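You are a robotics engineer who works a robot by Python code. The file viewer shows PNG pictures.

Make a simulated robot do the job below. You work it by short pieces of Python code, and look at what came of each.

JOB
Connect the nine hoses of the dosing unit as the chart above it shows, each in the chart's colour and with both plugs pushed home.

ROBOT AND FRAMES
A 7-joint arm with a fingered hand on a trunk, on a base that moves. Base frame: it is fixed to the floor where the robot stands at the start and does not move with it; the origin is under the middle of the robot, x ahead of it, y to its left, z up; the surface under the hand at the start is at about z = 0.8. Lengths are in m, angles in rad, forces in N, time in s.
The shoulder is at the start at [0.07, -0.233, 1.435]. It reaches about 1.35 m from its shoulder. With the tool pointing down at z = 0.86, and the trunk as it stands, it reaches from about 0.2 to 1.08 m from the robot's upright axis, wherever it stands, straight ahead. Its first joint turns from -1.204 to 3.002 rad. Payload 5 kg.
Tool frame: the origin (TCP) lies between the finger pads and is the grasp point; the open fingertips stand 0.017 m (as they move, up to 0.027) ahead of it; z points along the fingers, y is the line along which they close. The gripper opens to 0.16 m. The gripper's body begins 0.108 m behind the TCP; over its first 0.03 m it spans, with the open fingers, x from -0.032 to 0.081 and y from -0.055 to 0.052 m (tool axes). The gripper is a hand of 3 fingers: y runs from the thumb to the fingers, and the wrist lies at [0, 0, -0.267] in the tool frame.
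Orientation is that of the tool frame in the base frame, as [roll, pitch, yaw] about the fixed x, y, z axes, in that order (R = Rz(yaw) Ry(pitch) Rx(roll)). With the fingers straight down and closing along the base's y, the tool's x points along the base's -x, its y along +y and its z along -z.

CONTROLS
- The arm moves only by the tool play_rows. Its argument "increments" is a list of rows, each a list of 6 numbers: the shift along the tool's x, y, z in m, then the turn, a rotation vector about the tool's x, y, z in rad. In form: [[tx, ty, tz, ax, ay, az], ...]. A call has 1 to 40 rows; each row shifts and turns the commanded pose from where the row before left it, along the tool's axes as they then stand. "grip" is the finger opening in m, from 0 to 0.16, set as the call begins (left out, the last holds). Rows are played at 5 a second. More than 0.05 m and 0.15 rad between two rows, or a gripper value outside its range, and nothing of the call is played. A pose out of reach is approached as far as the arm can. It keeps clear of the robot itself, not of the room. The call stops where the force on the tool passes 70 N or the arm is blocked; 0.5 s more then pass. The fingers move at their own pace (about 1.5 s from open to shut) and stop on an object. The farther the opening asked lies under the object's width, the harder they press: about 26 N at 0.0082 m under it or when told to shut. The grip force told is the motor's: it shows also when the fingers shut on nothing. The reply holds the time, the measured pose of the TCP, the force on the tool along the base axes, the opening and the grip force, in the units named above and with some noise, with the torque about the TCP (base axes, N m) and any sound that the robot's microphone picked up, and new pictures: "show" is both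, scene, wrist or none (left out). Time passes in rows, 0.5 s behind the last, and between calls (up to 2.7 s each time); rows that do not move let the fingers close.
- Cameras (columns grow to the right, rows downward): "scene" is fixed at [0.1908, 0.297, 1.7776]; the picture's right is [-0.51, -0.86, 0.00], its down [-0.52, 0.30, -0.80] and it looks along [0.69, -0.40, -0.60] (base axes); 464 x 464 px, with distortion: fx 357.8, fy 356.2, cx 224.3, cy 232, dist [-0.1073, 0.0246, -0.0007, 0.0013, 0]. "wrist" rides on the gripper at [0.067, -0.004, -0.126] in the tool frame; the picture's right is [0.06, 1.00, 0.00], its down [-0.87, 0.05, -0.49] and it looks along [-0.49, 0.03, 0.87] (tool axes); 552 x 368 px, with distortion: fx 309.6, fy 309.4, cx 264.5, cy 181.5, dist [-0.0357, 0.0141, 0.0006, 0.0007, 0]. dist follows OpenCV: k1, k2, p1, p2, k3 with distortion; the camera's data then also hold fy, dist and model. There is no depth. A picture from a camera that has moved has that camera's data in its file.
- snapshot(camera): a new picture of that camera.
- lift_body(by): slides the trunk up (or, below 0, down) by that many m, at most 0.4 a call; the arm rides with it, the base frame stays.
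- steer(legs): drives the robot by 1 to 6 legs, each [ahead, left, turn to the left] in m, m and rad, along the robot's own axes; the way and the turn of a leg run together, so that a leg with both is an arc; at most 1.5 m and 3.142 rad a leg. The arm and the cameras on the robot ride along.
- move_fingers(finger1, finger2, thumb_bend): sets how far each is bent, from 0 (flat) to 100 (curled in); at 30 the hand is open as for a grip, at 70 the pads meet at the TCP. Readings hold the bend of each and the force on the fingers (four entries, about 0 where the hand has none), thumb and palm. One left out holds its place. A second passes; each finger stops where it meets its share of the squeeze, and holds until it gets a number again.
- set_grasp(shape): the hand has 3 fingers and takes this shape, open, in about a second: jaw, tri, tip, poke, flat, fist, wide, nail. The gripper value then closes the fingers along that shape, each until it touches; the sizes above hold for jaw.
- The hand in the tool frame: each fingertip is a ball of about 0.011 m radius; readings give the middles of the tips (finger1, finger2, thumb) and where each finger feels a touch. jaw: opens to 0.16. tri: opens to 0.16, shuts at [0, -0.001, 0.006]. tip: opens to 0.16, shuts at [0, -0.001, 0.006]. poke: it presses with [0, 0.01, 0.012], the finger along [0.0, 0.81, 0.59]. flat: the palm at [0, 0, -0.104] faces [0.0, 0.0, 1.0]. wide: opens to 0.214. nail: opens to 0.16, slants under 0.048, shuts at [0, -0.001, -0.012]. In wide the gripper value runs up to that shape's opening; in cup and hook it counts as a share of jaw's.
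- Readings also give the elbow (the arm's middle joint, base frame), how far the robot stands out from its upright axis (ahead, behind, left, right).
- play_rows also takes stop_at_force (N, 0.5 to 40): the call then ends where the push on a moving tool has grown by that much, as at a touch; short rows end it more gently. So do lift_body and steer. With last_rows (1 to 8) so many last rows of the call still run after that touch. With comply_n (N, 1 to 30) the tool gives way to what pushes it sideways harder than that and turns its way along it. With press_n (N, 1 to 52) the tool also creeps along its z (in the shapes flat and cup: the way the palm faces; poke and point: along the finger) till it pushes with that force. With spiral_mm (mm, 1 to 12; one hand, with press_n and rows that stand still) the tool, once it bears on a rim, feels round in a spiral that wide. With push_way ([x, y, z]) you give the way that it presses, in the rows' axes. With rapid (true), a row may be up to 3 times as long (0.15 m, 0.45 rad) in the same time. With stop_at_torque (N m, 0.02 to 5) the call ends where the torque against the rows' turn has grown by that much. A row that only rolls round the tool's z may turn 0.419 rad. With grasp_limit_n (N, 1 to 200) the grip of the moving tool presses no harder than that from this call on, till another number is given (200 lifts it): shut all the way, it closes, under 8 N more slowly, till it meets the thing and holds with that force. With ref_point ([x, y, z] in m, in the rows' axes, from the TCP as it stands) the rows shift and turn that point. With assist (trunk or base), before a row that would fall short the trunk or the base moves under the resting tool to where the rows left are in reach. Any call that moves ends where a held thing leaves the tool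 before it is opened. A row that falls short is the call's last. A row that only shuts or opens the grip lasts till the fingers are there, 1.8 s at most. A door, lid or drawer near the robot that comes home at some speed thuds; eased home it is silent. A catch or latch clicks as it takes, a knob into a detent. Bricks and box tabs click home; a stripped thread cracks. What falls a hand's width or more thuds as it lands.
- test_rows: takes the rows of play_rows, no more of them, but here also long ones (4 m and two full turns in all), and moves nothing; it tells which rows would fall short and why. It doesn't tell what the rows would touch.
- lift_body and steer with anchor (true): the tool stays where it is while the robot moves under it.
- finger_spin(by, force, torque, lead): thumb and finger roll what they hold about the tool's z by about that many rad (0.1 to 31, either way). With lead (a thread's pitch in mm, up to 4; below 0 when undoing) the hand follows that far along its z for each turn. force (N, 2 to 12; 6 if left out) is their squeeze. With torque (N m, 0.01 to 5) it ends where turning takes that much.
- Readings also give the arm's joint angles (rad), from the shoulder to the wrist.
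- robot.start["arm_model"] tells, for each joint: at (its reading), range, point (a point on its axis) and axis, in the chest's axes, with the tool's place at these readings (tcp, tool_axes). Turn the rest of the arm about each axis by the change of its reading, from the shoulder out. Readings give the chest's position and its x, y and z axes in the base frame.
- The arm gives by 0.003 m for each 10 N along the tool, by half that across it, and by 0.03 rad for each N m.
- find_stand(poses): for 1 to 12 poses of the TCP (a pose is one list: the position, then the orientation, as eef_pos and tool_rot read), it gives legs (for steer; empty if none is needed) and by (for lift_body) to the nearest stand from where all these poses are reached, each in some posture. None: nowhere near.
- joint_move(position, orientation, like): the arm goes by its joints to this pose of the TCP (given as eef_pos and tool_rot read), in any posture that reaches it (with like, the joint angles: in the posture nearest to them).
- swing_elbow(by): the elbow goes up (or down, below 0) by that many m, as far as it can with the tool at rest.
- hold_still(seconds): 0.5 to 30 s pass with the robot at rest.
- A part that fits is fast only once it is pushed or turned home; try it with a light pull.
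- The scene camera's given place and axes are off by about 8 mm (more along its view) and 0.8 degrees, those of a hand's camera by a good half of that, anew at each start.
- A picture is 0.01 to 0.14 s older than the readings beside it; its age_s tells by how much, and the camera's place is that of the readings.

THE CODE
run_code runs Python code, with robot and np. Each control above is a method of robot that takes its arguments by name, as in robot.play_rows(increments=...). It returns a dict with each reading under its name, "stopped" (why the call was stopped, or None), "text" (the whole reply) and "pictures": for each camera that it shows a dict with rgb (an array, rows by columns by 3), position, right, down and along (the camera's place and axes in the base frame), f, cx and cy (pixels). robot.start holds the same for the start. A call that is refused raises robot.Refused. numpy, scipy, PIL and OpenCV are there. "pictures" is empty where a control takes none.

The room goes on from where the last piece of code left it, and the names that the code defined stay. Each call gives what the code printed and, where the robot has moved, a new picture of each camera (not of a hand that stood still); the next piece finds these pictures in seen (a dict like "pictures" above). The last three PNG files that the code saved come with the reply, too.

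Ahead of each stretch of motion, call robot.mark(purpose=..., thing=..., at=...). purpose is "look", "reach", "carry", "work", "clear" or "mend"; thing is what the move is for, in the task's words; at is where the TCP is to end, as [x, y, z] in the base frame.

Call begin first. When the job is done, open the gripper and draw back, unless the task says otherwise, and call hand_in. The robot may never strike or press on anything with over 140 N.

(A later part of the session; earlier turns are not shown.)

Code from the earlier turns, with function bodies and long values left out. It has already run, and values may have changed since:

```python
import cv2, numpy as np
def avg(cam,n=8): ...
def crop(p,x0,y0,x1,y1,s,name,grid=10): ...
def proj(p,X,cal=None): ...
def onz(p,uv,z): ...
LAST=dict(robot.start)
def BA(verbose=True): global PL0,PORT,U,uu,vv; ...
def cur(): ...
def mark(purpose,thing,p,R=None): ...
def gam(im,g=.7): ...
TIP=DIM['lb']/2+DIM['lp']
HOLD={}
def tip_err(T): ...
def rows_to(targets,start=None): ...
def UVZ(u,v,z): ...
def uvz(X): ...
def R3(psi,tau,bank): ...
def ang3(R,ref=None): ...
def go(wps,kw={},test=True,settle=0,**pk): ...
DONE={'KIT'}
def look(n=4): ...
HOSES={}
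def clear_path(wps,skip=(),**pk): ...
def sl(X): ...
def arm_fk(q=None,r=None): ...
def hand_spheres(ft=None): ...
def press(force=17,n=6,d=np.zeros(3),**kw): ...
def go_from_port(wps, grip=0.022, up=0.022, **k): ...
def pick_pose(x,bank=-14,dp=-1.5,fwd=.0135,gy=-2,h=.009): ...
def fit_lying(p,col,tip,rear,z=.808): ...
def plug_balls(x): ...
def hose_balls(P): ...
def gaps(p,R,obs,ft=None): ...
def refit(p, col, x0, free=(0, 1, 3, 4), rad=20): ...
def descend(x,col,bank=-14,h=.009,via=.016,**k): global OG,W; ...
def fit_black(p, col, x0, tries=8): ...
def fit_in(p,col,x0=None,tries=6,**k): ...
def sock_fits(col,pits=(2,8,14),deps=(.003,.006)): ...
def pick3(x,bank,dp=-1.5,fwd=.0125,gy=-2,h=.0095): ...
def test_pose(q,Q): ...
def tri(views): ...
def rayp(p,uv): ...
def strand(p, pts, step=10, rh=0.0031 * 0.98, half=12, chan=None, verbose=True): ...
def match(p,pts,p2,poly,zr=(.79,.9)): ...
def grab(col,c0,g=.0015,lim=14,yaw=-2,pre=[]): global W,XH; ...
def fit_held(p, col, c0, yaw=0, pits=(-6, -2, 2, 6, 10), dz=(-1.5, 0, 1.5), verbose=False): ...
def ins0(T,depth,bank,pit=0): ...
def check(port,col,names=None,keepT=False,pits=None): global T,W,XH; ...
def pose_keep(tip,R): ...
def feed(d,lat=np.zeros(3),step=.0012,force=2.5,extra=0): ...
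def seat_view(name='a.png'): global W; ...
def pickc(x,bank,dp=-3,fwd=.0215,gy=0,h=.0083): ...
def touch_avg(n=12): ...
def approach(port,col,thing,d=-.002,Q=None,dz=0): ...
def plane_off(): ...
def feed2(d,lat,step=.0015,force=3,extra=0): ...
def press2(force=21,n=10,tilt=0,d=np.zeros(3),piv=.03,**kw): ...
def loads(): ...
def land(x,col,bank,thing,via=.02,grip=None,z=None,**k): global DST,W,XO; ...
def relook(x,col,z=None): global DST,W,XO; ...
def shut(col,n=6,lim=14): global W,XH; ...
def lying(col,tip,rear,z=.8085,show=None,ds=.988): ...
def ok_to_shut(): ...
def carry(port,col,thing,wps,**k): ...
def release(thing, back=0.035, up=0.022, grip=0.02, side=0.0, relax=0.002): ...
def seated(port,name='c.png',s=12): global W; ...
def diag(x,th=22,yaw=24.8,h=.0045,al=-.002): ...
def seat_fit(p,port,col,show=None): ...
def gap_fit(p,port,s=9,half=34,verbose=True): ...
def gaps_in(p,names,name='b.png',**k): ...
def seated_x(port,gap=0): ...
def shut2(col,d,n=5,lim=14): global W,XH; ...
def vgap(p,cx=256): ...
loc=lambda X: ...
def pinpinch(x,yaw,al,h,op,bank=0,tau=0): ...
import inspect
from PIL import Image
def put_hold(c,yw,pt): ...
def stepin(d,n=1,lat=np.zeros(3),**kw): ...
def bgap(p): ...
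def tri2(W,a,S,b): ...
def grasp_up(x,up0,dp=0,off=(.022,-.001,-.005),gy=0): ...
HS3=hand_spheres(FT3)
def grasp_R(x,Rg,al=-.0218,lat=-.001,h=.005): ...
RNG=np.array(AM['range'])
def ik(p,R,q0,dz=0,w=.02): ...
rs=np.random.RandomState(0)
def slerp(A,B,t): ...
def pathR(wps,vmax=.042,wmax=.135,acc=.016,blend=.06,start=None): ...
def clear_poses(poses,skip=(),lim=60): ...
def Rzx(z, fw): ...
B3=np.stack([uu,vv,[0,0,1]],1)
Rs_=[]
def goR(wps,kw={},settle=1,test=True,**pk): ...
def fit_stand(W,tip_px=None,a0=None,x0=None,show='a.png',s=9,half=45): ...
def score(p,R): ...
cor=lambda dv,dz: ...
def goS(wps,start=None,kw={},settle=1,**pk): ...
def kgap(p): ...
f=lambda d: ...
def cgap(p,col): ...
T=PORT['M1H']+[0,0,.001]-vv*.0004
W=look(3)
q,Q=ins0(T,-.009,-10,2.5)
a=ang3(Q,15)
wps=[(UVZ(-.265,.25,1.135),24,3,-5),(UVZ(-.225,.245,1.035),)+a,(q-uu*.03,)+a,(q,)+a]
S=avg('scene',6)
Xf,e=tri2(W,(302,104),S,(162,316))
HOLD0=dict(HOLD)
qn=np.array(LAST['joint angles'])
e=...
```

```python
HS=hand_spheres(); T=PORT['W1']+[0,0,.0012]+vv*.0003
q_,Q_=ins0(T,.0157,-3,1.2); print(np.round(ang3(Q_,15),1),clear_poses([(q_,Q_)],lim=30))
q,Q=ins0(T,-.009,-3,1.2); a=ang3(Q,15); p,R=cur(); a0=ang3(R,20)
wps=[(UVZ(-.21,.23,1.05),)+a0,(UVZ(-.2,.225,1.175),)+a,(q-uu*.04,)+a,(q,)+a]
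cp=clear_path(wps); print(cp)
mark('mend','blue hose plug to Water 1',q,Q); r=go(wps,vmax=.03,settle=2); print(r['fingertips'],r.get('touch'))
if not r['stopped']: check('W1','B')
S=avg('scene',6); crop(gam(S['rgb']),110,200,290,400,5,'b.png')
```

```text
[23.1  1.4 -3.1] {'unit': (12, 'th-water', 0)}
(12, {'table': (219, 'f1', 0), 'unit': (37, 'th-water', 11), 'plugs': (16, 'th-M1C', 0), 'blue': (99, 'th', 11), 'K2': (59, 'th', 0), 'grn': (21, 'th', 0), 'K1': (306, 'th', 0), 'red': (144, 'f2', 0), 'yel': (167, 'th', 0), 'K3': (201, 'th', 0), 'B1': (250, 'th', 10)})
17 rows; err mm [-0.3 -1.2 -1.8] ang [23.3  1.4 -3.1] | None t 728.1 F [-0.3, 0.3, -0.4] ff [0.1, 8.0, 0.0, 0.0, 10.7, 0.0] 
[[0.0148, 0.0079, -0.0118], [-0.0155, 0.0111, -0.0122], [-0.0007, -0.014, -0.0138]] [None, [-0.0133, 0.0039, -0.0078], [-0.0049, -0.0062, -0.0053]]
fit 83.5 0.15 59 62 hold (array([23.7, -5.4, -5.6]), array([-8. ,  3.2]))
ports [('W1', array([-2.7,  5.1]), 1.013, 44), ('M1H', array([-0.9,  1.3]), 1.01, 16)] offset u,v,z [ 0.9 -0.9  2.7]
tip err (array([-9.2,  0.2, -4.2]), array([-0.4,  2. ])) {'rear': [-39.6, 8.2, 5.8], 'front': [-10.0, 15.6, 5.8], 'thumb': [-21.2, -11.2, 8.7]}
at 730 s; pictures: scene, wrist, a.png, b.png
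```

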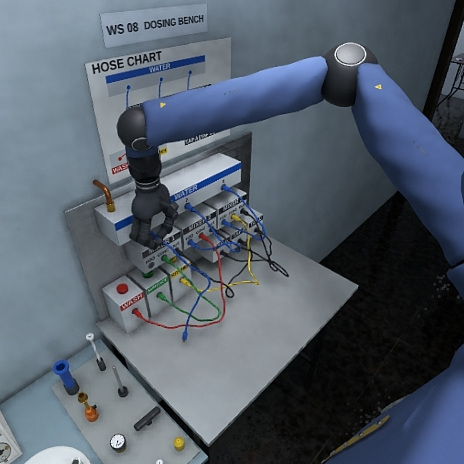

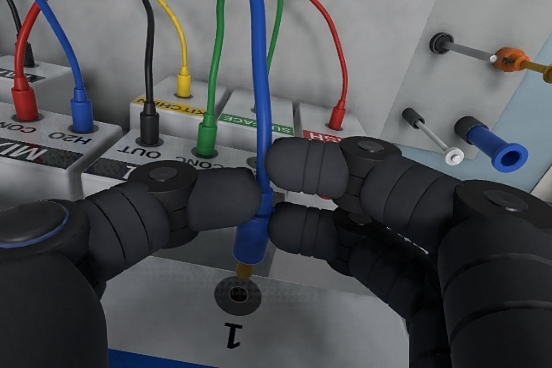

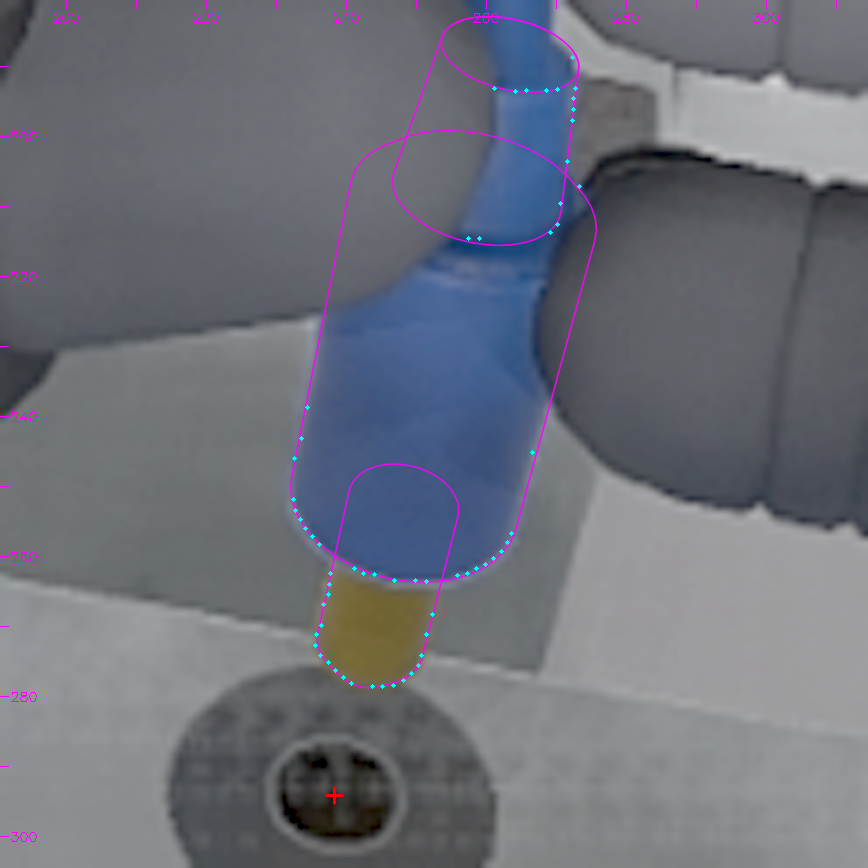

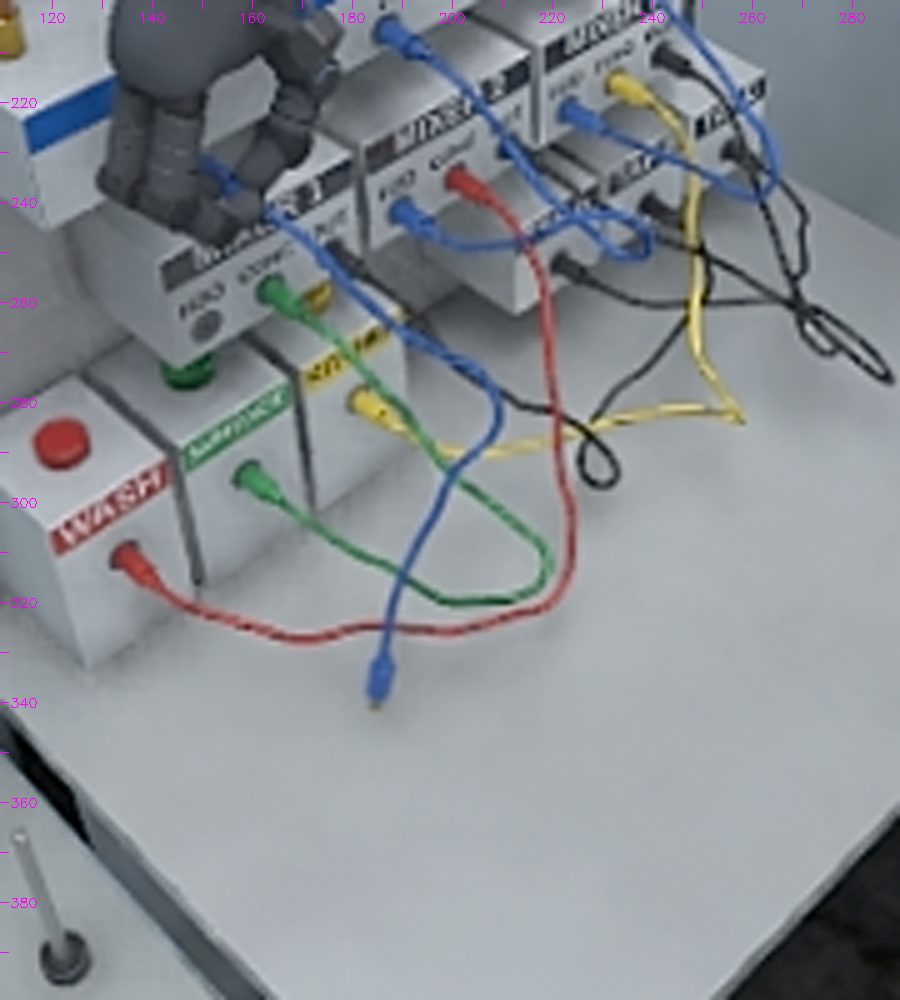

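```python
put_hold([22.9,-5.5,-4.9],-7.8,2.8); print(tip_err(T))
_,Q=ins0(T,-.002,-3,1.2)
approach('W1','B','blue hose plug into Water 1',d=-.0025,Q=Q,dz=-.0004); plane_off()
```

```text
(array([-9.9,  0.2, -3.7]), array([-0.2,  1.7]))
None | t 730.9 F(u,v,z) [-0.8 -0.1  0.4] mean None ff [0.1, 7.9, 0.1, 0.1, 10.8, 0.0] []
fit 60.5 0.21 50 59 hold (array([23.4, -5.5, -5.3]), array([-7.8,  3.4]))
ports [('W1', array([-0.5,  3.5]), 1.017, 34), ('M1H', array([0.2, 0.4]), 1.005, 19)] offset u,v,z [-0.2  0.   2.4]
tip err (array([-2.2,  0.7,  0.6]), array([-0.1,  2. ])) {'rear': [-39.3, 8.4, 5.7], 'front': [-9.7, 15.7, 5.5], 'thumb': [-21.0, -11.0, 8.6]}
offset if at the face (v,z) [ 0.8 -1.8]
at 731 s; pictures: scene, wrist, a.png
```

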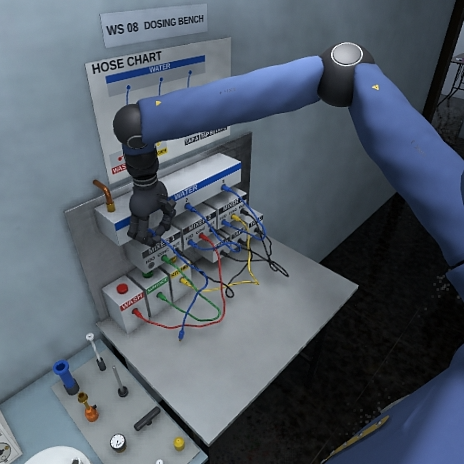

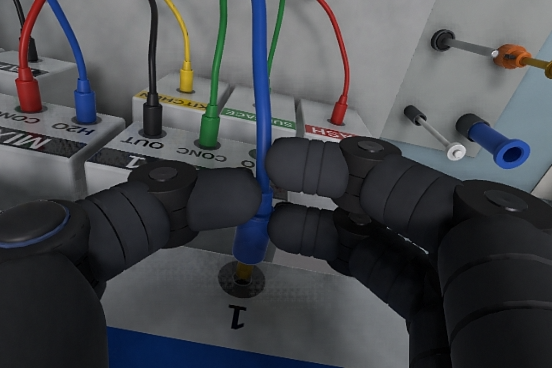

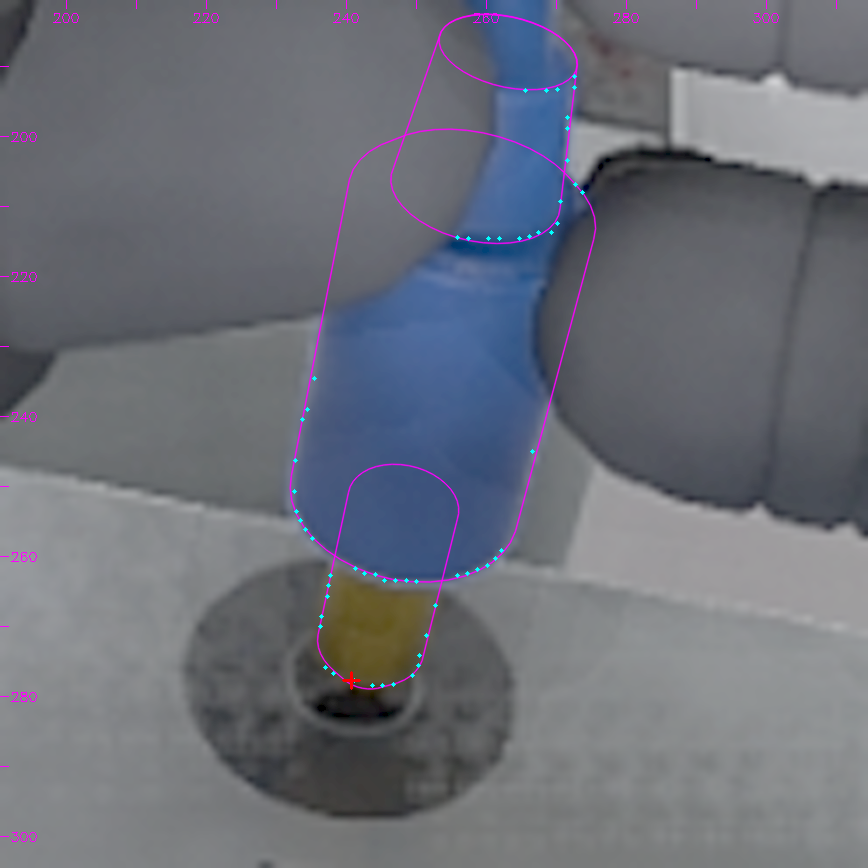

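```python
r=feed(.012,-vv*.0005+np.array([0,0,-.0005]),step=.0015,force=3); loads(); seat_view()
```

```text
stopped in row 8: the force on the tool changed by as much as was asked; the commanded pose now lies on the row's line, as far along as the tool got | t 734.2 F(u,v,z) [ 1.9  0.1 -0.3] mean None ff [0.1, 8.6, 0.0, 0.1, 11.5, 0.0] []
moved [ 9.5 -2.3 -0.3] tip [ 7.3 -1.6  0.3]
F [ 1.9  0.1 -0.3] M about the mouth [-0.001  0.004  0.055] hand [23.4  1.1 -3.2] tip (array([ 7.3, -1.6,  0.3]), array([-0.1,  2. ]))
at 734 s; pictures: scene, wrist, a.png
```

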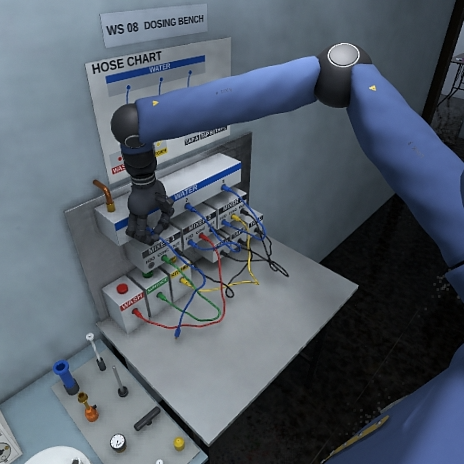

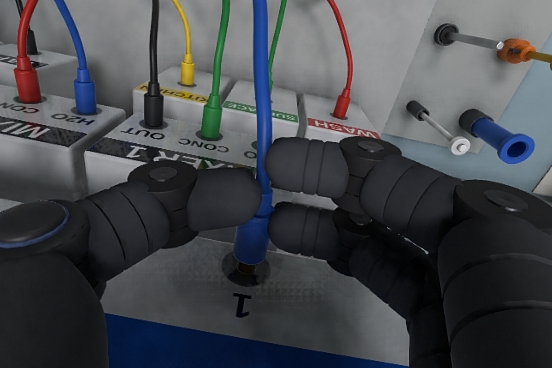

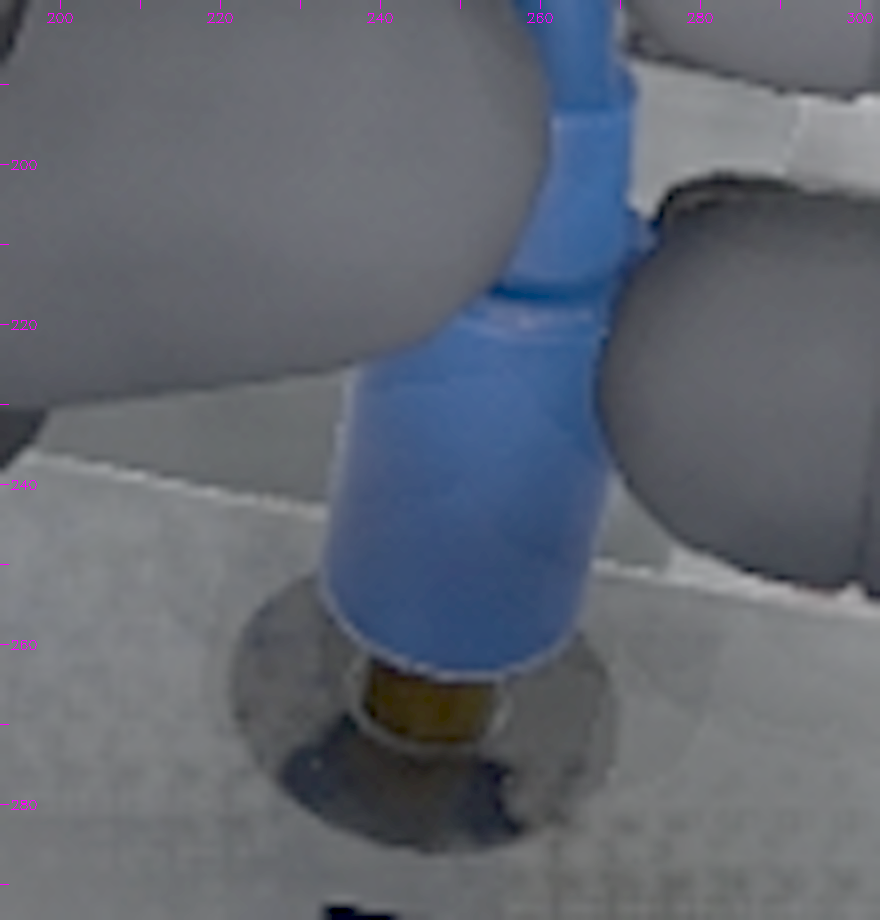

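```python
sn=press2(23,12,tilt=0,d=[0,0,.0005],grasp_limit_n=20); print(sn); loads(); seat_view(); print(cgap(look(6),'B'))
```

```text
None | t 736.9 F(u,v,z) [-24.1  -2.6   0.5] mean [-14.04, -5.31, -0.18] ff [0.0, 12.0, 0.0, 0.0, 26.3, 0.0] [('heard', 'snap')]
  moved [11.7  1.4  0. ] [None, [-21.0, 8.0, 0.1], [-28.9, -2.1, -2.1]] (10, 'th-water')
True
F [-15.   -1.3  -0.2] M about the mouth [ 0.001 -0.003  0.031] hand [23.4  1.  -3.2] tip (array([18.9, -0.2,  0.2]), array([-0.1,  1.8]))
(261.59, 280.4, 18.81)
at 737 s; pictures: scene, wrist, a.png
```

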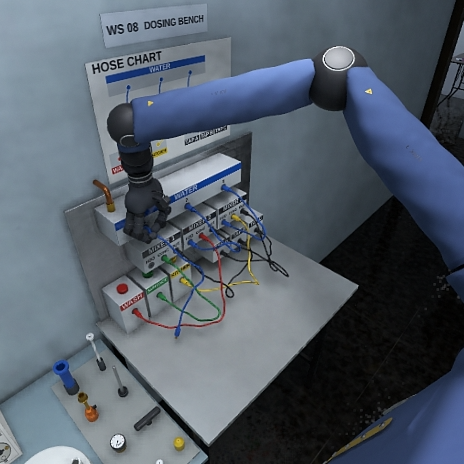

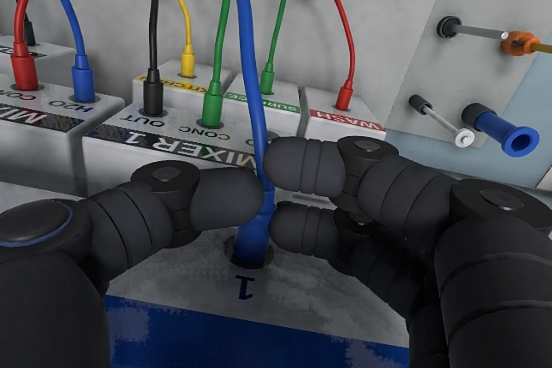

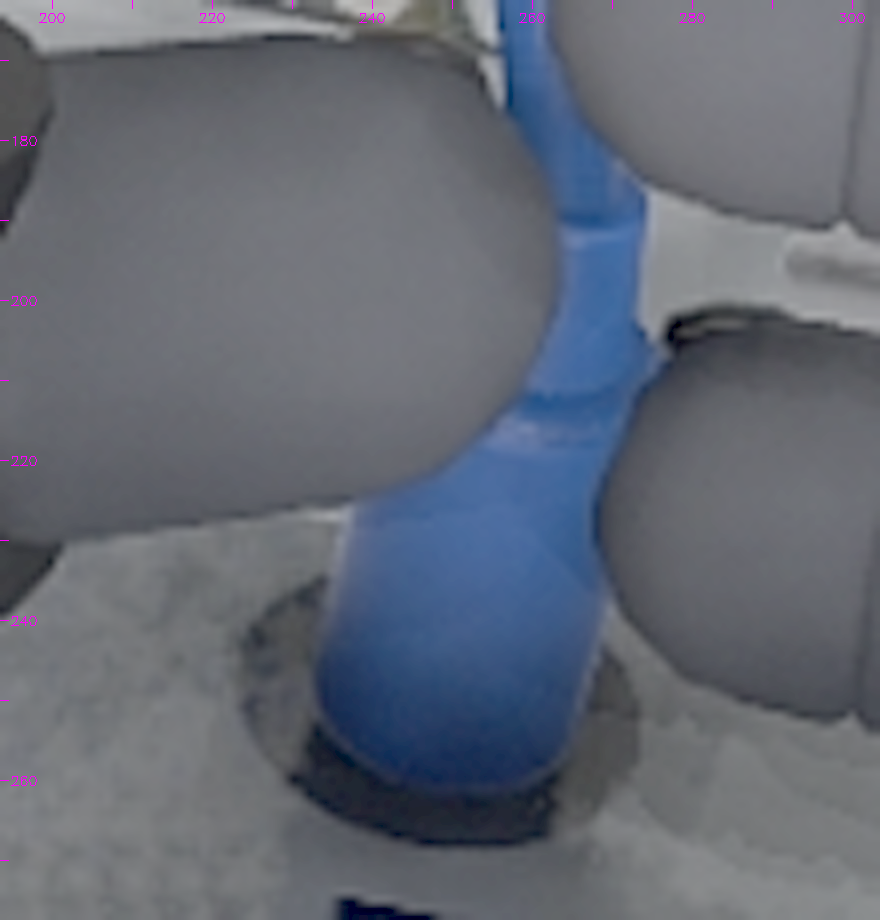

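```python
DONE.add('W1'); release('blue hose plug in Water 1',up=.024,relax=.003); HS=hand_spheres()
W=look(8); gaps_in(W,['W1','W2','M1C','M1O','KIT','WASH','SURF'],'b.png',half=26,s=6)
S=avg('scene',8); crop(gam(S['rgb']),130,220,250,360,7,'a.png')
```

```text
None | t 739.0 F(u,v,z) [-0.5  1.   0.8] mean None ff [0.0, 0.1, 0.0, 0.0, 0.0, 0.0] []
W1 gap mm 4.08 view angle 47 dist 0.19 edges 47 39 res 0.16 [ 0.9 -3.9  4.1  0.3  1.1 -1.5]
W2 gap mm 1.69 view angle 58 dist 0.25 edges 26 3 res 0.32 [-4.4  0.2  1.7 -0.3  0.3 -0.3]
M1C gap mm 5.07 view angle 65 dist 0.32 edges 46 30 res 0.1 [ 1.  -2.8  5.1 -0.3 -0.4 -0.1]
M1O gap mm 0.34 view angle 66 dist 0.33 edges 45 32 res 0.12 [ 1.2 -2.9  0.3 -0.2  0.3 -0.4]
KIT gap mm 0.95 view angle 73 dist 0.46 edges 40 19 res 0.14 [ 0.9 -3.4  1.   0.4 -0.2  0.1]
WASH gap mm 0.77 view angle 73 dist 0.46 edges 38 24 res 0.13 [ 0.4 -3.   0.8  0.2 -0.1  0. ]
SURF gap mm 4.08 view angle 73 dist 0.45 edges 31 21 res 0.19 [ 0.6 -3.1  4.1 -3.1 -0.1  0. ]
at 739 s; pictures: scene, wrist, a.png
```

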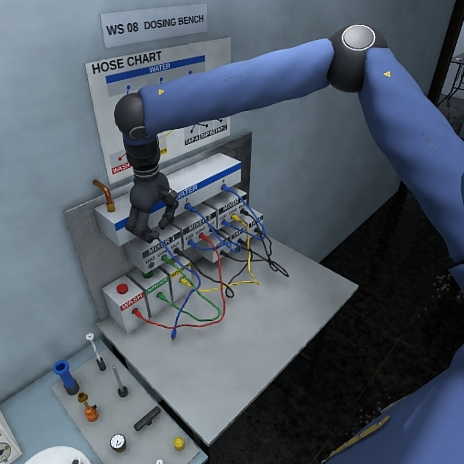

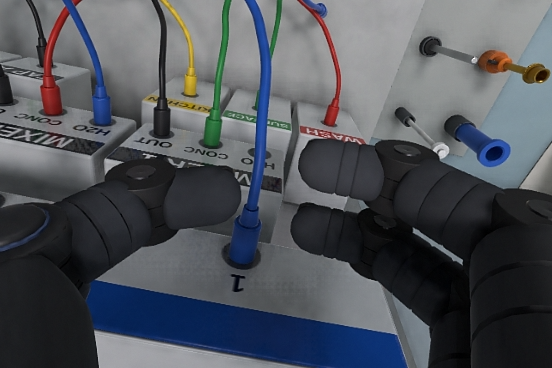

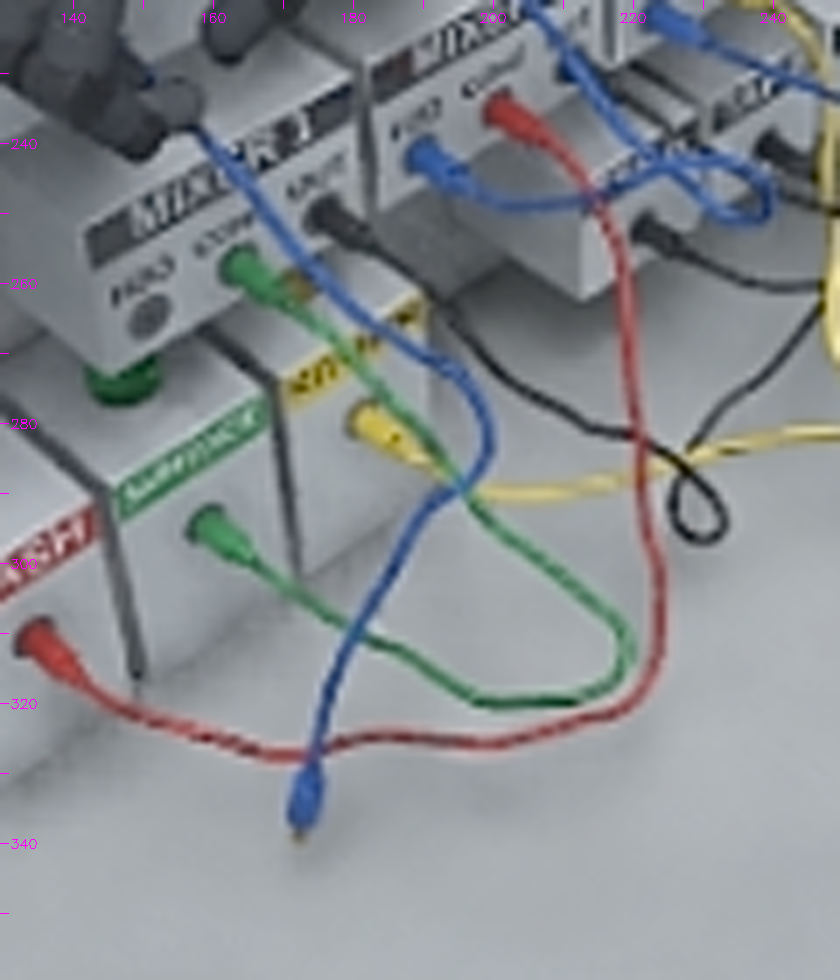

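```python
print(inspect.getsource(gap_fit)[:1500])
ims=[gap_fit(W,n,half=30,s=9)[1] for n in('W1','M1C')]; Image.fromarray(np.hstack(ims)).save('c.png')
```

```text
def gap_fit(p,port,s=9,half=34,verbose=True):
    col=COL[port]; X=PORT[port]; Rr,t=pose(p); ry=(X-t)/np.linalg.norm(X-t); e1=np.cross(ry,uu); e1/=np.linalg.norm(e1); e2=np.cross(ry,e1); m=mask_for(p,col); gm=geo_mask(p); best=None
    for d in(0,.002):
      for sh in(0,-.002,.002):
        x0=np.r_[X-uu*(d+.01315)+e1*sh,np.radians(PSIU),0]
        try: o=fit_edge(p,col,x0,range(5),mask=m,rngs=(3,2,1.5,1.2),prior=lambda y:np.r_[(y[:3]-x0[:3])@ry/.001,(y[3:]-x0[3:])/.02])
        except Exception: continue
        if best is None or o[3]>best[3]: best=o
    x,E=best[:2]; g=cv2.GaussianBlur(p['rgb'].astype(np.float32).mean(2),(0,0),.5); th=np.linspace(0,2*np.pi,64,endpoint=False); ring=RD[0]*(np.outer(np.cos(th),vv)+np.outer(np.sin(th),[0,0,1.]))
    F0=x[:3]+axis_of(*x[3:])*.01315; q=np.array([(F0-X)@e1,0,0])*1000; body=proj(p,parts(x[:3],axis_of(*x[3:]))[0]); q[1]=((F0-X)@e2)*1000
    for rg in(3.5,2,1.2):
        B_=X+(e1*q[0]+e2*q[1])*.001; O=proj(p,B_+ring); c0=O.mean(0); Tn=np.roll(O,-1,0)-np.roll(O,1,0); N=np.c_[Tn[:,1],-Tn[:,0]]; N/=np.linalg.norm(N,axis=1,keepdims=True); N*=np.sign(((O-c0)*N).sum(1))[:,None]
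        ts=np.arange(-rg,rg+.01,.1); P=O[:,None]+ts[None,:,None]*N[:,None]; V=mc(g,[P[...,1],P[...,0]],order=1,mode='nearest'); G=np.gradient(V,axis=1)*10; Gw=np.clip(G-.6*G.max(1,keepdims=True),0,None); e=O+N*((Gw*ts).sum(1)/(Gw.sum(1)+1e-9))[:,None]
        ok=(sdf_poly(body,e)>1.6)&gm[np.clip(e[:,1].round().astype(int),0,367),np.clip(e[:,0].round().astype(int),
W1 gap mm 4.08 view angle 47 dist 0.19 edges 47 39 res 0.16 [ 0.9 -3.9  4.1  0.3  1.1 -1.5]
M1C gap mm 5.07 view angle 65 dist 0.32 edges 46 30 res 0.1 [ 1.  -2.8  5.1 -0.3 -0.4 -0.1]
at 739 s; pictures: c.png
```

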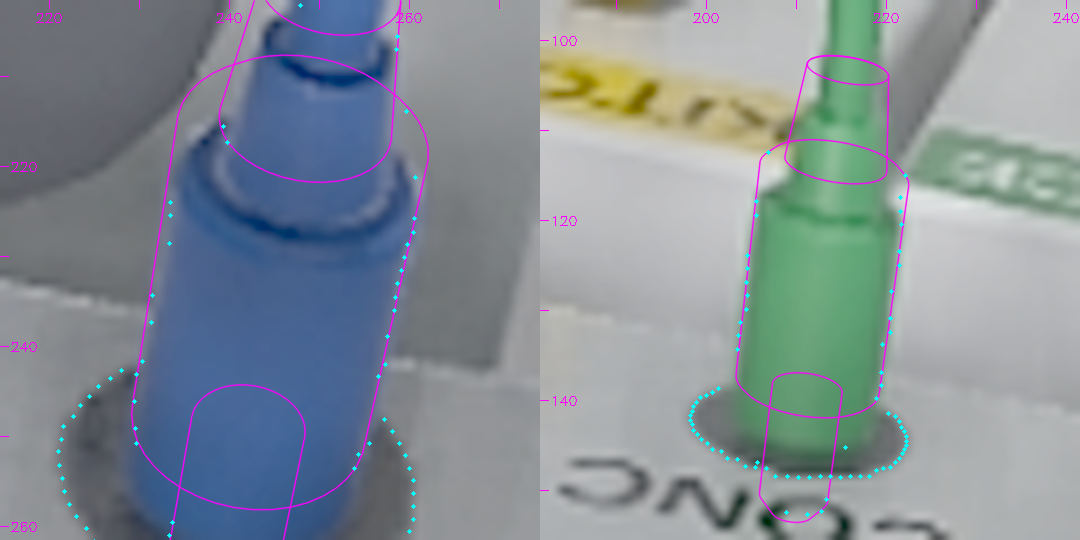

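```python
src=inspect.getsource(gap_fit).replace("for d in(0,.002):","for d in(-.006,-.004,-.002,0,.002,.004):"); exec(src,globals())
ims=[gap_fit(W,n,half=30,s=6)[1] for n in('W1','M1C','SURF')]; Image.fromarray(np.hstack(ims)).save('c.png')
Image.fromarray(gam(crop(W,280,0,360,50,10,None),.6)).save('b.png')
X1,e=tri2(W,(323,13),S,(172.3,339)); print(uvz(X1),e)
for px in[(172.3,339),(174,328),(180,308),(190,293),(199,281),(193,271),(175,257)]: print(px,[uvz(onz(S,[px],z)).tolist() for z in(1.15,1.1,1.05,1.0,.95,.9,.85)])
```

```text
W1 gap mm -0.16 view angle 47 dist 0.19 edges 47 55 res 0.19 [ 0.9 -3.9 -0.2  0.1  0.3 -0.1]
M1C gap mm 0.76 view angle 65 dist 0.32 edges 45 34 res 0.09 [ 1.  -2.8  0.8 -0.5 -0.9 -2.3]
SURF gap mm 0.24 view angle 73 dist 0.45 edges 15 22 res 0.25 [-2.  -7.   0.2 -0.2 -1.6 -0.1]
[-0.1297  0.2595  0.8181] 0.002684942274795709
(172.3, 339) [[-0.3374, 0.3875, 1.15], [-0.3064, 0.3679, 1.1], [-0.2754, 0.3483, 1.05], [-0.2444, 0.3287, 1.0], [-0.2134, 0.3092, 0.95], [-0.1824, 0.2896, 0.9], [-0.1513, 0.27, 0.85]]
(174, 328) [[-0.318, 0.3666, 1.15], [-0.2854, 0.3454, 1.1], [-0.2529, 0.3241, 1.05], [-0.2203, 0.3029, 1.0], [-0.1878, 0.2816, 0.95], [-0.1552, 0.2604, 0.9], [-0.1227, 0.2391, 0.85]]
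(180, 308) [[-0.2845, 0.3209, 1.15], [-0.2493, 0.296, 1.1], [-0.214, 0.2711, 1.05], [-0.1788, 0.2463, 1.0], [-0.1436, 0.2214, 0.95], [-0.1084, 0.1965, 0.9], [-0.0732, 0.1716, 0.85]]
(190, 293) [[-0.2662, 0.2742, 1.15], [-0.2295, 0.2456, 1.1], [-0.1928, 0.217, 1.05], [-0.1562, 0.1884, 1.0], [-0.1195, 0.1598, 0.95], [-0.0828, 0.1312, 0.9], [-0.0461, 0.1026, 0.85]]
(199, 281) [[-0.2522, 0.2321, 1.15], [-0.2144, 0.2002, 1.1], [-0.1766, 0.1683, 1.05], [-0.1388, 0.1363, 1.0], [-0.101, 0.1044, 0.95], [-0.0632, 0.0725, 0.9], [-0.0254, 0.0405, 0.85]]
(193, 271) [[-0.2152, 0.2186, 1.15], [-0.1745, 0.1856, 1.1], [-0.1338, 0.1526, 1.05], [-0.0931, 0.1196, 1.0], [-0.0524, 0.0866, 0.95], [-0.0116, 0.0536, 0.9], [0.0291, 0.0206, 0.85]]
(175, 257) [[-0.1412, 0.2161, 1.15], [-0.0946, 0.1829, 1.1], [-0.048, 0.1497, 1.05], [-0.0014, 0.1165, 1.0], [0.0452, 0.0832, 0.95], [0.0919, 0.05, 0.9], [0.1385, 0.0168, 0.85]]
at 739 s; pictures: c.png, b.png
```

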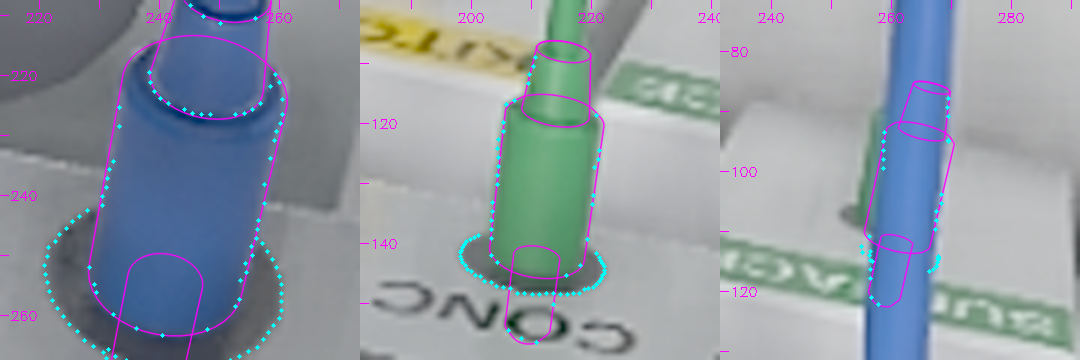

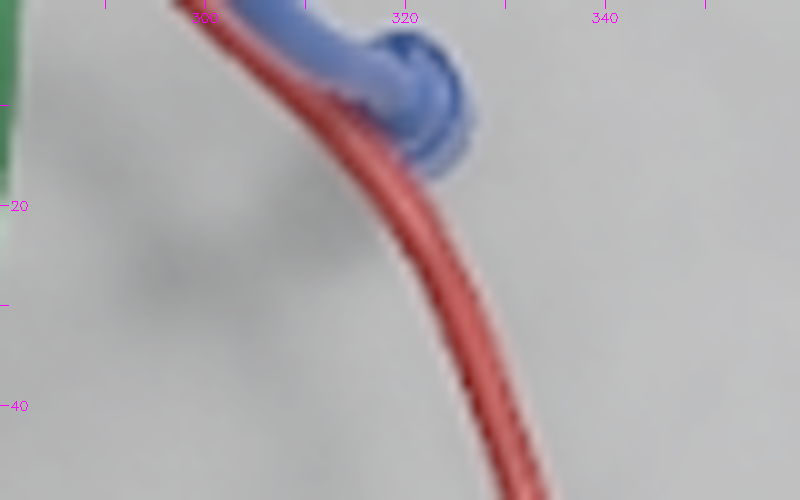

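```python
a_=np.array([0,0,-1.])+vv*.1+uu*.03; a_/=np.linalg.norm(a_); XS=np.r_[UVZ(-.13,.26,.818)-a_*TIP,np.arctan2(a_[1],a_[0]),np.arcsin(a_[2])]
print(proj(W,XS[:3]-a_*.0236),proj(S,XS[:3]-a_*.0236),proj(S,XS[:3]+a_*TIP))
HOSES['B3']=[(-.04,.21,1.171),(-.1,.2,1.15),(-.16,.19,1.115),(-.2,.19,1.08),(-.185,.21,1.04),(-.16,.235,.98),(-.14,.25,.92)]
HS=HS3; print({k:v for k,v in LAST.items() if 'stand' in k or 'out' in k})
for az in(-15,0,10,20,30,40):
    Rg=R3(195.7-az,-77,-4); G=grasp_R(XS,Rg); res=[]
    for P_ in(G,G-Rg[:,2]*.1):
        sol=[]
        for q0_ in([.85,.95,-1.74,1.89,.94,-.78,2.69],[.6,.5,-1.,1.7,1.,-.7,2.4],[.3,.2,-.5,1.7,.8,-.7,2.2],[.2,0,0,1.7,.5,-.7,2.]):
            qq,e=ik(P_,Rg,np.array(q0_),w=.004)
            if e<.01: sol.append((np.minimum(qq-RNG[:,0],RNG[:,1]-qq).min(),qq,arm_fk(qq)[0][3]))
        res.append(sol)
    print(az,f(clear_poses([(G,Rg)],lim=20)))
    for s_ in res[0]: print('     ',round(s_[0],2),s_[1].round(2),'elbow',s_[2].round(2))
    print('      back:',[round(s_[0],2) for s_ in res[1]])
```

```text
[[324.11234778  11.97670753]] [[171.37536273 328.53429479]] [[171.38675295 339.19523569]]
{"joints allow a turn about the tool's z of": [2.094, -4.189], 'stands out': [0.879, 0.28, 0.28, 0.354]}
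-15 {'grn': (0, 'f2'), 'red': (-11, 'f2')}
      0.51 [ 0.94  0.6  -1.84  1.92  0.74 -0.66  2.49] elbow [ 0.57 -0.52  1.07]
      0.58 [ 0.58  0.59 -1.35  1.94  0.49 -0.58  2.3 ] elbow [ 0.45 -0.51  0.96]
      0.57 [ 0.25  0.45 -0.89  1.94  0.21 -0.53  2.08] elbow [ 0.33 -0.45  0.87]
      0.57 [ 0.03  0.2  -0.51  1.95 -0.08 -0.52  1.86] elbow [ 0.23 -0.32  0.81]
      back: [np.float64(0.39), np.float64(0.38), np.float64(0.37), np.float64(0.37)]
0 {'grn': (11, 'f2'), 'red': (-12, 'f2')}
      0.34 [ 0.83  0.46 -1.79  1.89  1.12 -0.86  2.18] elbow [ 0.56 -0.45  1.01]
      0.58 [ 0.49  0.44 -1.35  1.91  0.88 -0.72  1.99] elbow [ 0.44 -0.44  0.91]
      0.58 [ 0.19  0.29 -0.93  1.93  0.61 -0.61  1.78] elbow [ 0.31 -0.37  0.83]
      0.45 [-0.03  0.05 -0.58  1.94  0.33 -0.53  1.57] elbow [ 0.19 -0.24  0.8 ]
      back: [np.float64(0.15), np.float64(0.4), np.float64(0.39), np.float64(0.38)]
10 {'grn': (18, 'f2'), 'red': (-4, 'f2')}
      0.07 [ 0.72  0.35 -1.69  1.83  1.4  -0.89  1.9 ] elbow [ 0.54 -0.39  0.96]
      0.32 [ 0.44  0.31 -1.32  1.86  1.15 -0.73  1.76] elbow [ 0.42 -0.37  0.88]
      0.57 [ 0.16  0.17 -0.94  1.89  0.87 -0.58  1.59] elbow [ 0.29 -0.3   0.82]
      0.34 [-0.05 -0.06 -0.62  1.9   0.57 -0.47  1.4 ] elbow [ 0.18 -0.18  0.81]
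      back: [np.float64(0.02), np.float64(0.18), np.float64(0.44), np.float64(0.35)]
20 {'red': (5, 'f2')}
      0.02 [ 0.47  0.2  -1.36  1.77  1.45 -0.74  1.61] elbow [ 0.44 -0.31  0.87]
      0.11 [ 0.39  0.17 -1.25  1.79  1.35 -0.67  1.57] elbow [ 0.4  -0.29  0.85]
      0.39 [ 0.14  0.04 -0.93  1.82  1.07 -0.5   1.44] elbow [ 0.28 -0.22  0.81]
      0.23 [-0.06 -0.17 -0.63  1.84  0.77 -0.36  1.28] elbow [ 0.18 -0.11  0.82]
      back: [np.float64(0.02), np.float64(0.02), np.float64(0.32), np.float64(0.21)]
30 {'red': (10, 'f2')}
      0.02 [ 0.3   0.02 -1.12  1.7   1.45 -0.54  1.44] elbow [ 0.36 -0.21  0.83]
      0.02 [ 0.3   0.02 -1.12  1.7   1.45 -0.54  1.44] elbow [ 0.36 -0.21  0.83]
      0.23 [ 0.14 -0.09 -0.9   1.73  1.23 -0.4   1.36] elbow [ 0.28 -0.15  0.82]
      0.12 [-0.05 -0.28 -0.63  1.76  0.93 -0.23  1.22] elbow [ 0.19 -0.05  0.83]
      back: [np.float64(0.02), np.float64(0.02), np.float64(0.17), np.float64(0.09)]
40 {'red': (10, 'th')}
      0.02 [ 0.21 -0.16 -0.94  1.61  1.45 -0.35  1.36] elbow [ 0.31 -0.11  0.83]
      0.02 [ 0.21 -0.16 -0.94  1.61  1.45 -0.35  1.36] elbow [ 0.31 -0.11  0.83]
      0.1 [ 0.15 -0.2  -0.87  1.62  1.37 -0.29  1.34] elbow [ 0.29 -0.09  0.83]
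      0.02 [-0.01 -0.38 -0.62  1.66  1.08 -0.1   1.22] elbow [ 0.2  -0.    0.85]
      back: [np.float64(0.02), np.float64(0.02), np.float64(0.04), np.float64(0.02)]
at 739 s; pictures: none, as the robot has not moved
```

```python
HOLD0=dict(HOLD); put_hold([21,-4,-7],-3,-9); TM=PORT['M1H']+[0,0,.002]
qi,Qi=ins0(TM,.0157,-29,1); print(np.round(ang3(Qi,15),1))
def chain_test(az,f_=.65,elev=77,up='geo'):
    Rg=R3(195.7-az,-elev,-4); G=grasp_R(XS,Rg); pre=G-Rg[:,2]*.12+[0,0,.01]; R0=cur()[1]
    mids=[slerp(slerp(R0,Rg,t),Rs_[i],f_) for i,t in((1,.25),(2,.5),(3,.75))]
    down=[(UVZ(-.22,.24,1.22),slerp(R0,mids[0],.4)),(UVZ(-.32,.26,1.14),mids[0]),(UVZ(-.34,.27,1.05),mids[1]),(UVZ(-.32,.27,.97),mids[2]),(pre,Rg),(G,Rg)]
    upw=[(G-Rg[:,2]*.05+[0,0,.02],Rg),(UVZ(-.22,.29,.94),slerp(Rg,Qi,.25)),(UVZ(-.22,.30,.99),slerp(Rg,Qi,.5)),(UVZ(-.17,.27,1.025),slerp(Rg,Qi,.78)),(qi-uu*.06,Qi),(qi,Qi)]
    _,p1=pathR(down); _,p2=pathR(upw,start=(G,Rg)); sub=lambda P,n:[P[int(round(i))] for i in np.linspace(0,len(P)-1,n+1)[1:]]
    tg=sub(p1,20)+sub(p2,20); t=robot.test_rows(increments=rows_to(tg))['text'].split('\n')[0]
    print(az,f_,len(p1),len(p2),t[:260]); return down,upw,p1,p2
for az,f_ in((0,.65),(0,1),(-8,.65),(8,.8)):
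    down,upw,p1,p2=chain_test(az,f_)
for p_,R_ in p2[::3]:
    d=UVZ(-.1,.2,1.15)-p_; d/=np.linalg.norm(d); print(uvz(p_).round(3),'plug',(R_@HOLD['a']@B3).round(2),'fingers',(R_[:,2]@B3).round(2),'W1 in hand',(R_.T@d).round(2))
HOLD.update(HOLD0)
```

```text
[ 19.1  11.4 -29. ]
0 0.65 37 25 would fall short: row 27, 28, 29, 30, 31, 32, 33, 34, 35, 36, 37, 38, 39, 40 (row 27: the arm would meet the robot's body; short by 0.003 m and 0.052 rad; another posture of the arm reaches the last pose; with assist the robot looks for a place from which the 
0 1 33 25 would fall short: row 27, 28, 29, 30, 31, 32, 33, 34, 35, 36, 37, 38, 39, 40 (row 27: the arm would meet the robot's body; short by 0.004 m and 0.052 rad; another posture of the arm reaches the last pose; with assist the robot looks for a place from which the 
-8 0.65 37 26 would fall short: row 28, 29, 30, 31, 32, 33, 34, 35, 36, 37, 38, 39, 40 (row 28: the arm would meet the robot's body; short by 0.009 m and 0.14 rad; another posture of the arm reaches the last pose; with assist the robot looks for a place from which the rows 
8 0.8 36 24 would fall short: row 26, 27, 28, 29, 30, 31, 32, 33, 34, 35, 36, 37, 38, 39, 40 (row 26: the arm would meet the robot's body; short by 0.01 m and 0.14 rad; another posture of the arm reaches the last pose; with assist the robot looks for a place from which th
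[-0.146  0.256  0.875] plug [-0.    0.12 -0.99] fingers [ 0.97 -0.12 -0.22] W1 in hand [ 0.99  0.1  -0.04]
[-0.199  0.273  0.917] plug [ 0.09  0.3  -0.95] fingers [ 0.94 -0.26 -0.21] W1 in hand [ 0.97 -0.1   0.24]
[-0.216  0.288  0.943] plug [ 0.27  0.49 -0.83] fingers [ 0.86 -0.46 -0.24] W1 in hand [ 0.84 -0.42  0.35]
[-0.219  0.296  0.972] plug [ 0.48  0.59 -0.65] fingers [ 0.73 -0.6  -0.33] W1 in hand [ 0.61 -0.7   0.37]
[-0.206  0.291  0.998] plug [ 0.69  0.57 -0.44] fingers [ 0.57 -0.68 -0.46] W1 in hand [ 0.33 -0.91  0.26]
[-0.178  0.275  1.017] plug [ 0.86  0.45 -0.23] fingers [ 0.42 -0.67 -0.61] W1 in hand [ 0.04 -1.    0.01]
[-0.137  0.245  1.027] plug [ 0.97  0.23 -0.07] fingers [ 0.29 -0.58 -0.76] W1 in hand [-0.17 -0.9  -0.41]
[-0.061  0.214  1.03 ] plug [1.   0.01 0.02] fingers [ 0.22 -0.46 -0.86] W1 in hand [ 0.15 -0.54 -0.83]
at 739 s; pictures: scene, wrist
```

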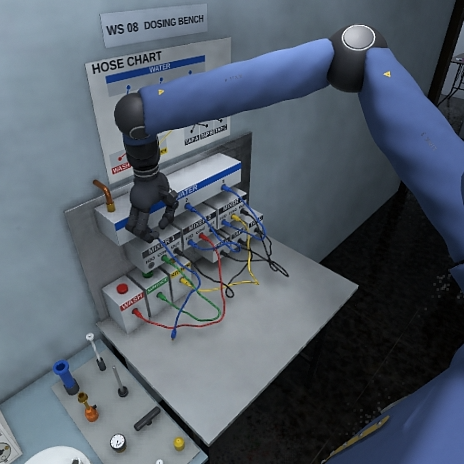

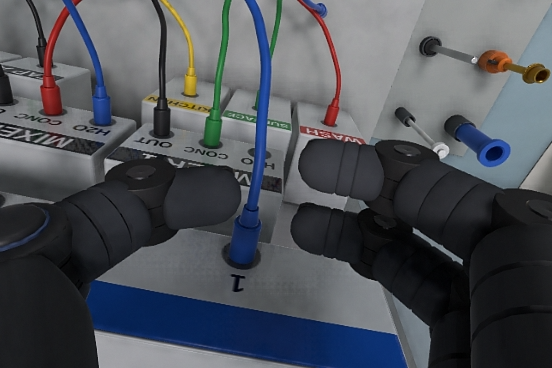

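```python
def ik2(p,R,q0,sh=np.zeros(3),w=.004):
    return ik(p-sh,R,np.array(q0),w=w)
for sh_v,sh_u,dz in((0,0,0),(0,0,.07),(0,0,.15),(.2,0,0),(.2,0,.1),(.35,0,.07),(0,-.1,0),(.2,-.1,.07)):
    sh=vv*sh_v+uu*sh_u+[0,0,dz]; out=[]
    for az in(-15,0,15,30):
        for el in(77,70):
            Rg=R3(195.7-az,-el,-4); G=grasp_R(XS,Rg); best=None
            for q0_ in([1.5,.2,-2.4,1.8,.5,-1.,-2.8],[1.8,0,-2.5,1.9,0,-1.2,-2.5],[1.3,.4,-2.3,1.9,1.,-1.,-2.9]):
                qq,e=ik2(G,Rg,q0_,sh)
                if e<.01 and qq[6]<0:
                    m=np.minimum(qq-RNG[:,0],RNG[:,1]-qq).min()
                    if best is None or m>best[0]: best=(m,qq)
            if best: out.append((az,el,round(float(best[0]),2),best[1].round(2).tolist()))
    print((sh_v,sh_u,dz)); [print('    ',o) for o in out]
```

```text
(0, 0, 0)
     (0, 77, 0.02, [1.6, -0.11, -2.55, 1.88, -1.23, -1.58, -0.88])
     (15, 77, 0.1, [1.51, 0.08, -2.47, 1.9, 0.15, -1.7, -2.33])
     (15, 70, 0.26, [1.45, 0.21, -2.3, 1.93, 0.12, -1.6, -2.48])
     (30, 77, 0.12, [1.34, 0.13, -2.24, 1.81, 0.2, -1.89, -2.54])
     (30, 70, 0.19, [1.28, 0.21, -2.1, 1.85, 0.2, -1.82, -2.67])
(0, 0, 0.07)
     (15, 77, 0.02, [1.44, 0.02, -2.55, 1.78, 0.15, -1.68, -2.24])
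     (15, 70, 0.15, [1.41, 0.13, -2.41, 1.82, 0.13, -1.57, -2.38])
     (30, 77, 0.16, [1.28, 0.09, -2.3, 1.7, 0.18, -1.85, -2.45])
     (30, 70, 0.24, [1.23, 0.17, -2.17, 1.74, 0.17, -1.77, -2.56])
(0, 0, 0.15)
     (15, 77, 0.02, [1.33, -0.02, -2.55, 1.63, -0.17, -1.64, -1.93])
     (15, 70, 0.05, [1.34, 0.06, -2.51, 1.68, 0.16, -1.53, -2.3])
     (30, 77, 0.2, [1.19, 0.04, -2.36, 1.54, 0.17, -1.78, -2.37])
     (30, 70, 0.3, [1.16, 0.12, -2.24, 1.6, 0.15, -1.7, -2.46])
(0.2, 0, 0)
     (15, 77, 0.02, [1.59, 0.17, -2.55, 1.9, -1.21, -1.59, -0.91])
     (30, 77, 0.09, [1.52, 0.34, -2.48, 1.91, 0.19, -1.71, -2.34])
     (30, 70, 0.27, [1.44, 0.47, -2.29, 1.94, 0.15, -1.6, -2.49])
(0.2, 0, 0.1)
     (30, 77, 0.02, [1.41, 0.25, -2.55, 1.74, 0.16, -1.67, -2.21])
     (30, 70, 0.15, [1.38, 0.36, -2.42, 1.78, 0.16, -1.57, -2.34])
(0.35, 0, 0.07)
     (30, 70, 0.02, [1.43, 0.56, -2.55, 1.78, 0.78, -1.35, -2.89])
(0, -0.1, 0)
     (-15, 70, 0.05, [1.57, 0.26, -2.52, 1.76, 0.59, -0.86, -2.9])
     (0, 70, 0.18, [1.49, 0.25, -2.37, 1.77, 0.44, -1.16, -2.82])
     (15, 77, 0.21, [1.48, 0.11, -2.36, 1.71, 0.1, -1.52, -2.39])
     (15, 70, 0.41, [1.4, 0.22, -2.16, 1.74, -0.03, -1.43, -2.48])
     (30, 77, 0.29, [1.3, 0.13, -2.11, 1.61, 0.11, -1.72, -2.58])
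     (30, 70, 0.32, [1.22, 0.2, -1.94, 1.65, 0.06, -1.65, -2.68])
(0.2, -0.1, 0.07)
     (0, 70, 0.02, [1.42, 0.48, -2.46, 1.66, 0.66, -0.85, -2.98])
     (15, 70, 0.12, [1.43, 0.4, -2.44, 1.67, 0.51, -1.18, -2.76])
     (30, 77, 0.19, [1.39, 0.29, -2.38, 1.6, 0.12, -1.52, -2.34])
     (30, 70, 0.36, [1.34, 0.38, -2.2, 1.64, 0.0, -1.43, -2.4])
at 739 s; pictures: none, as the robot has not moved
```

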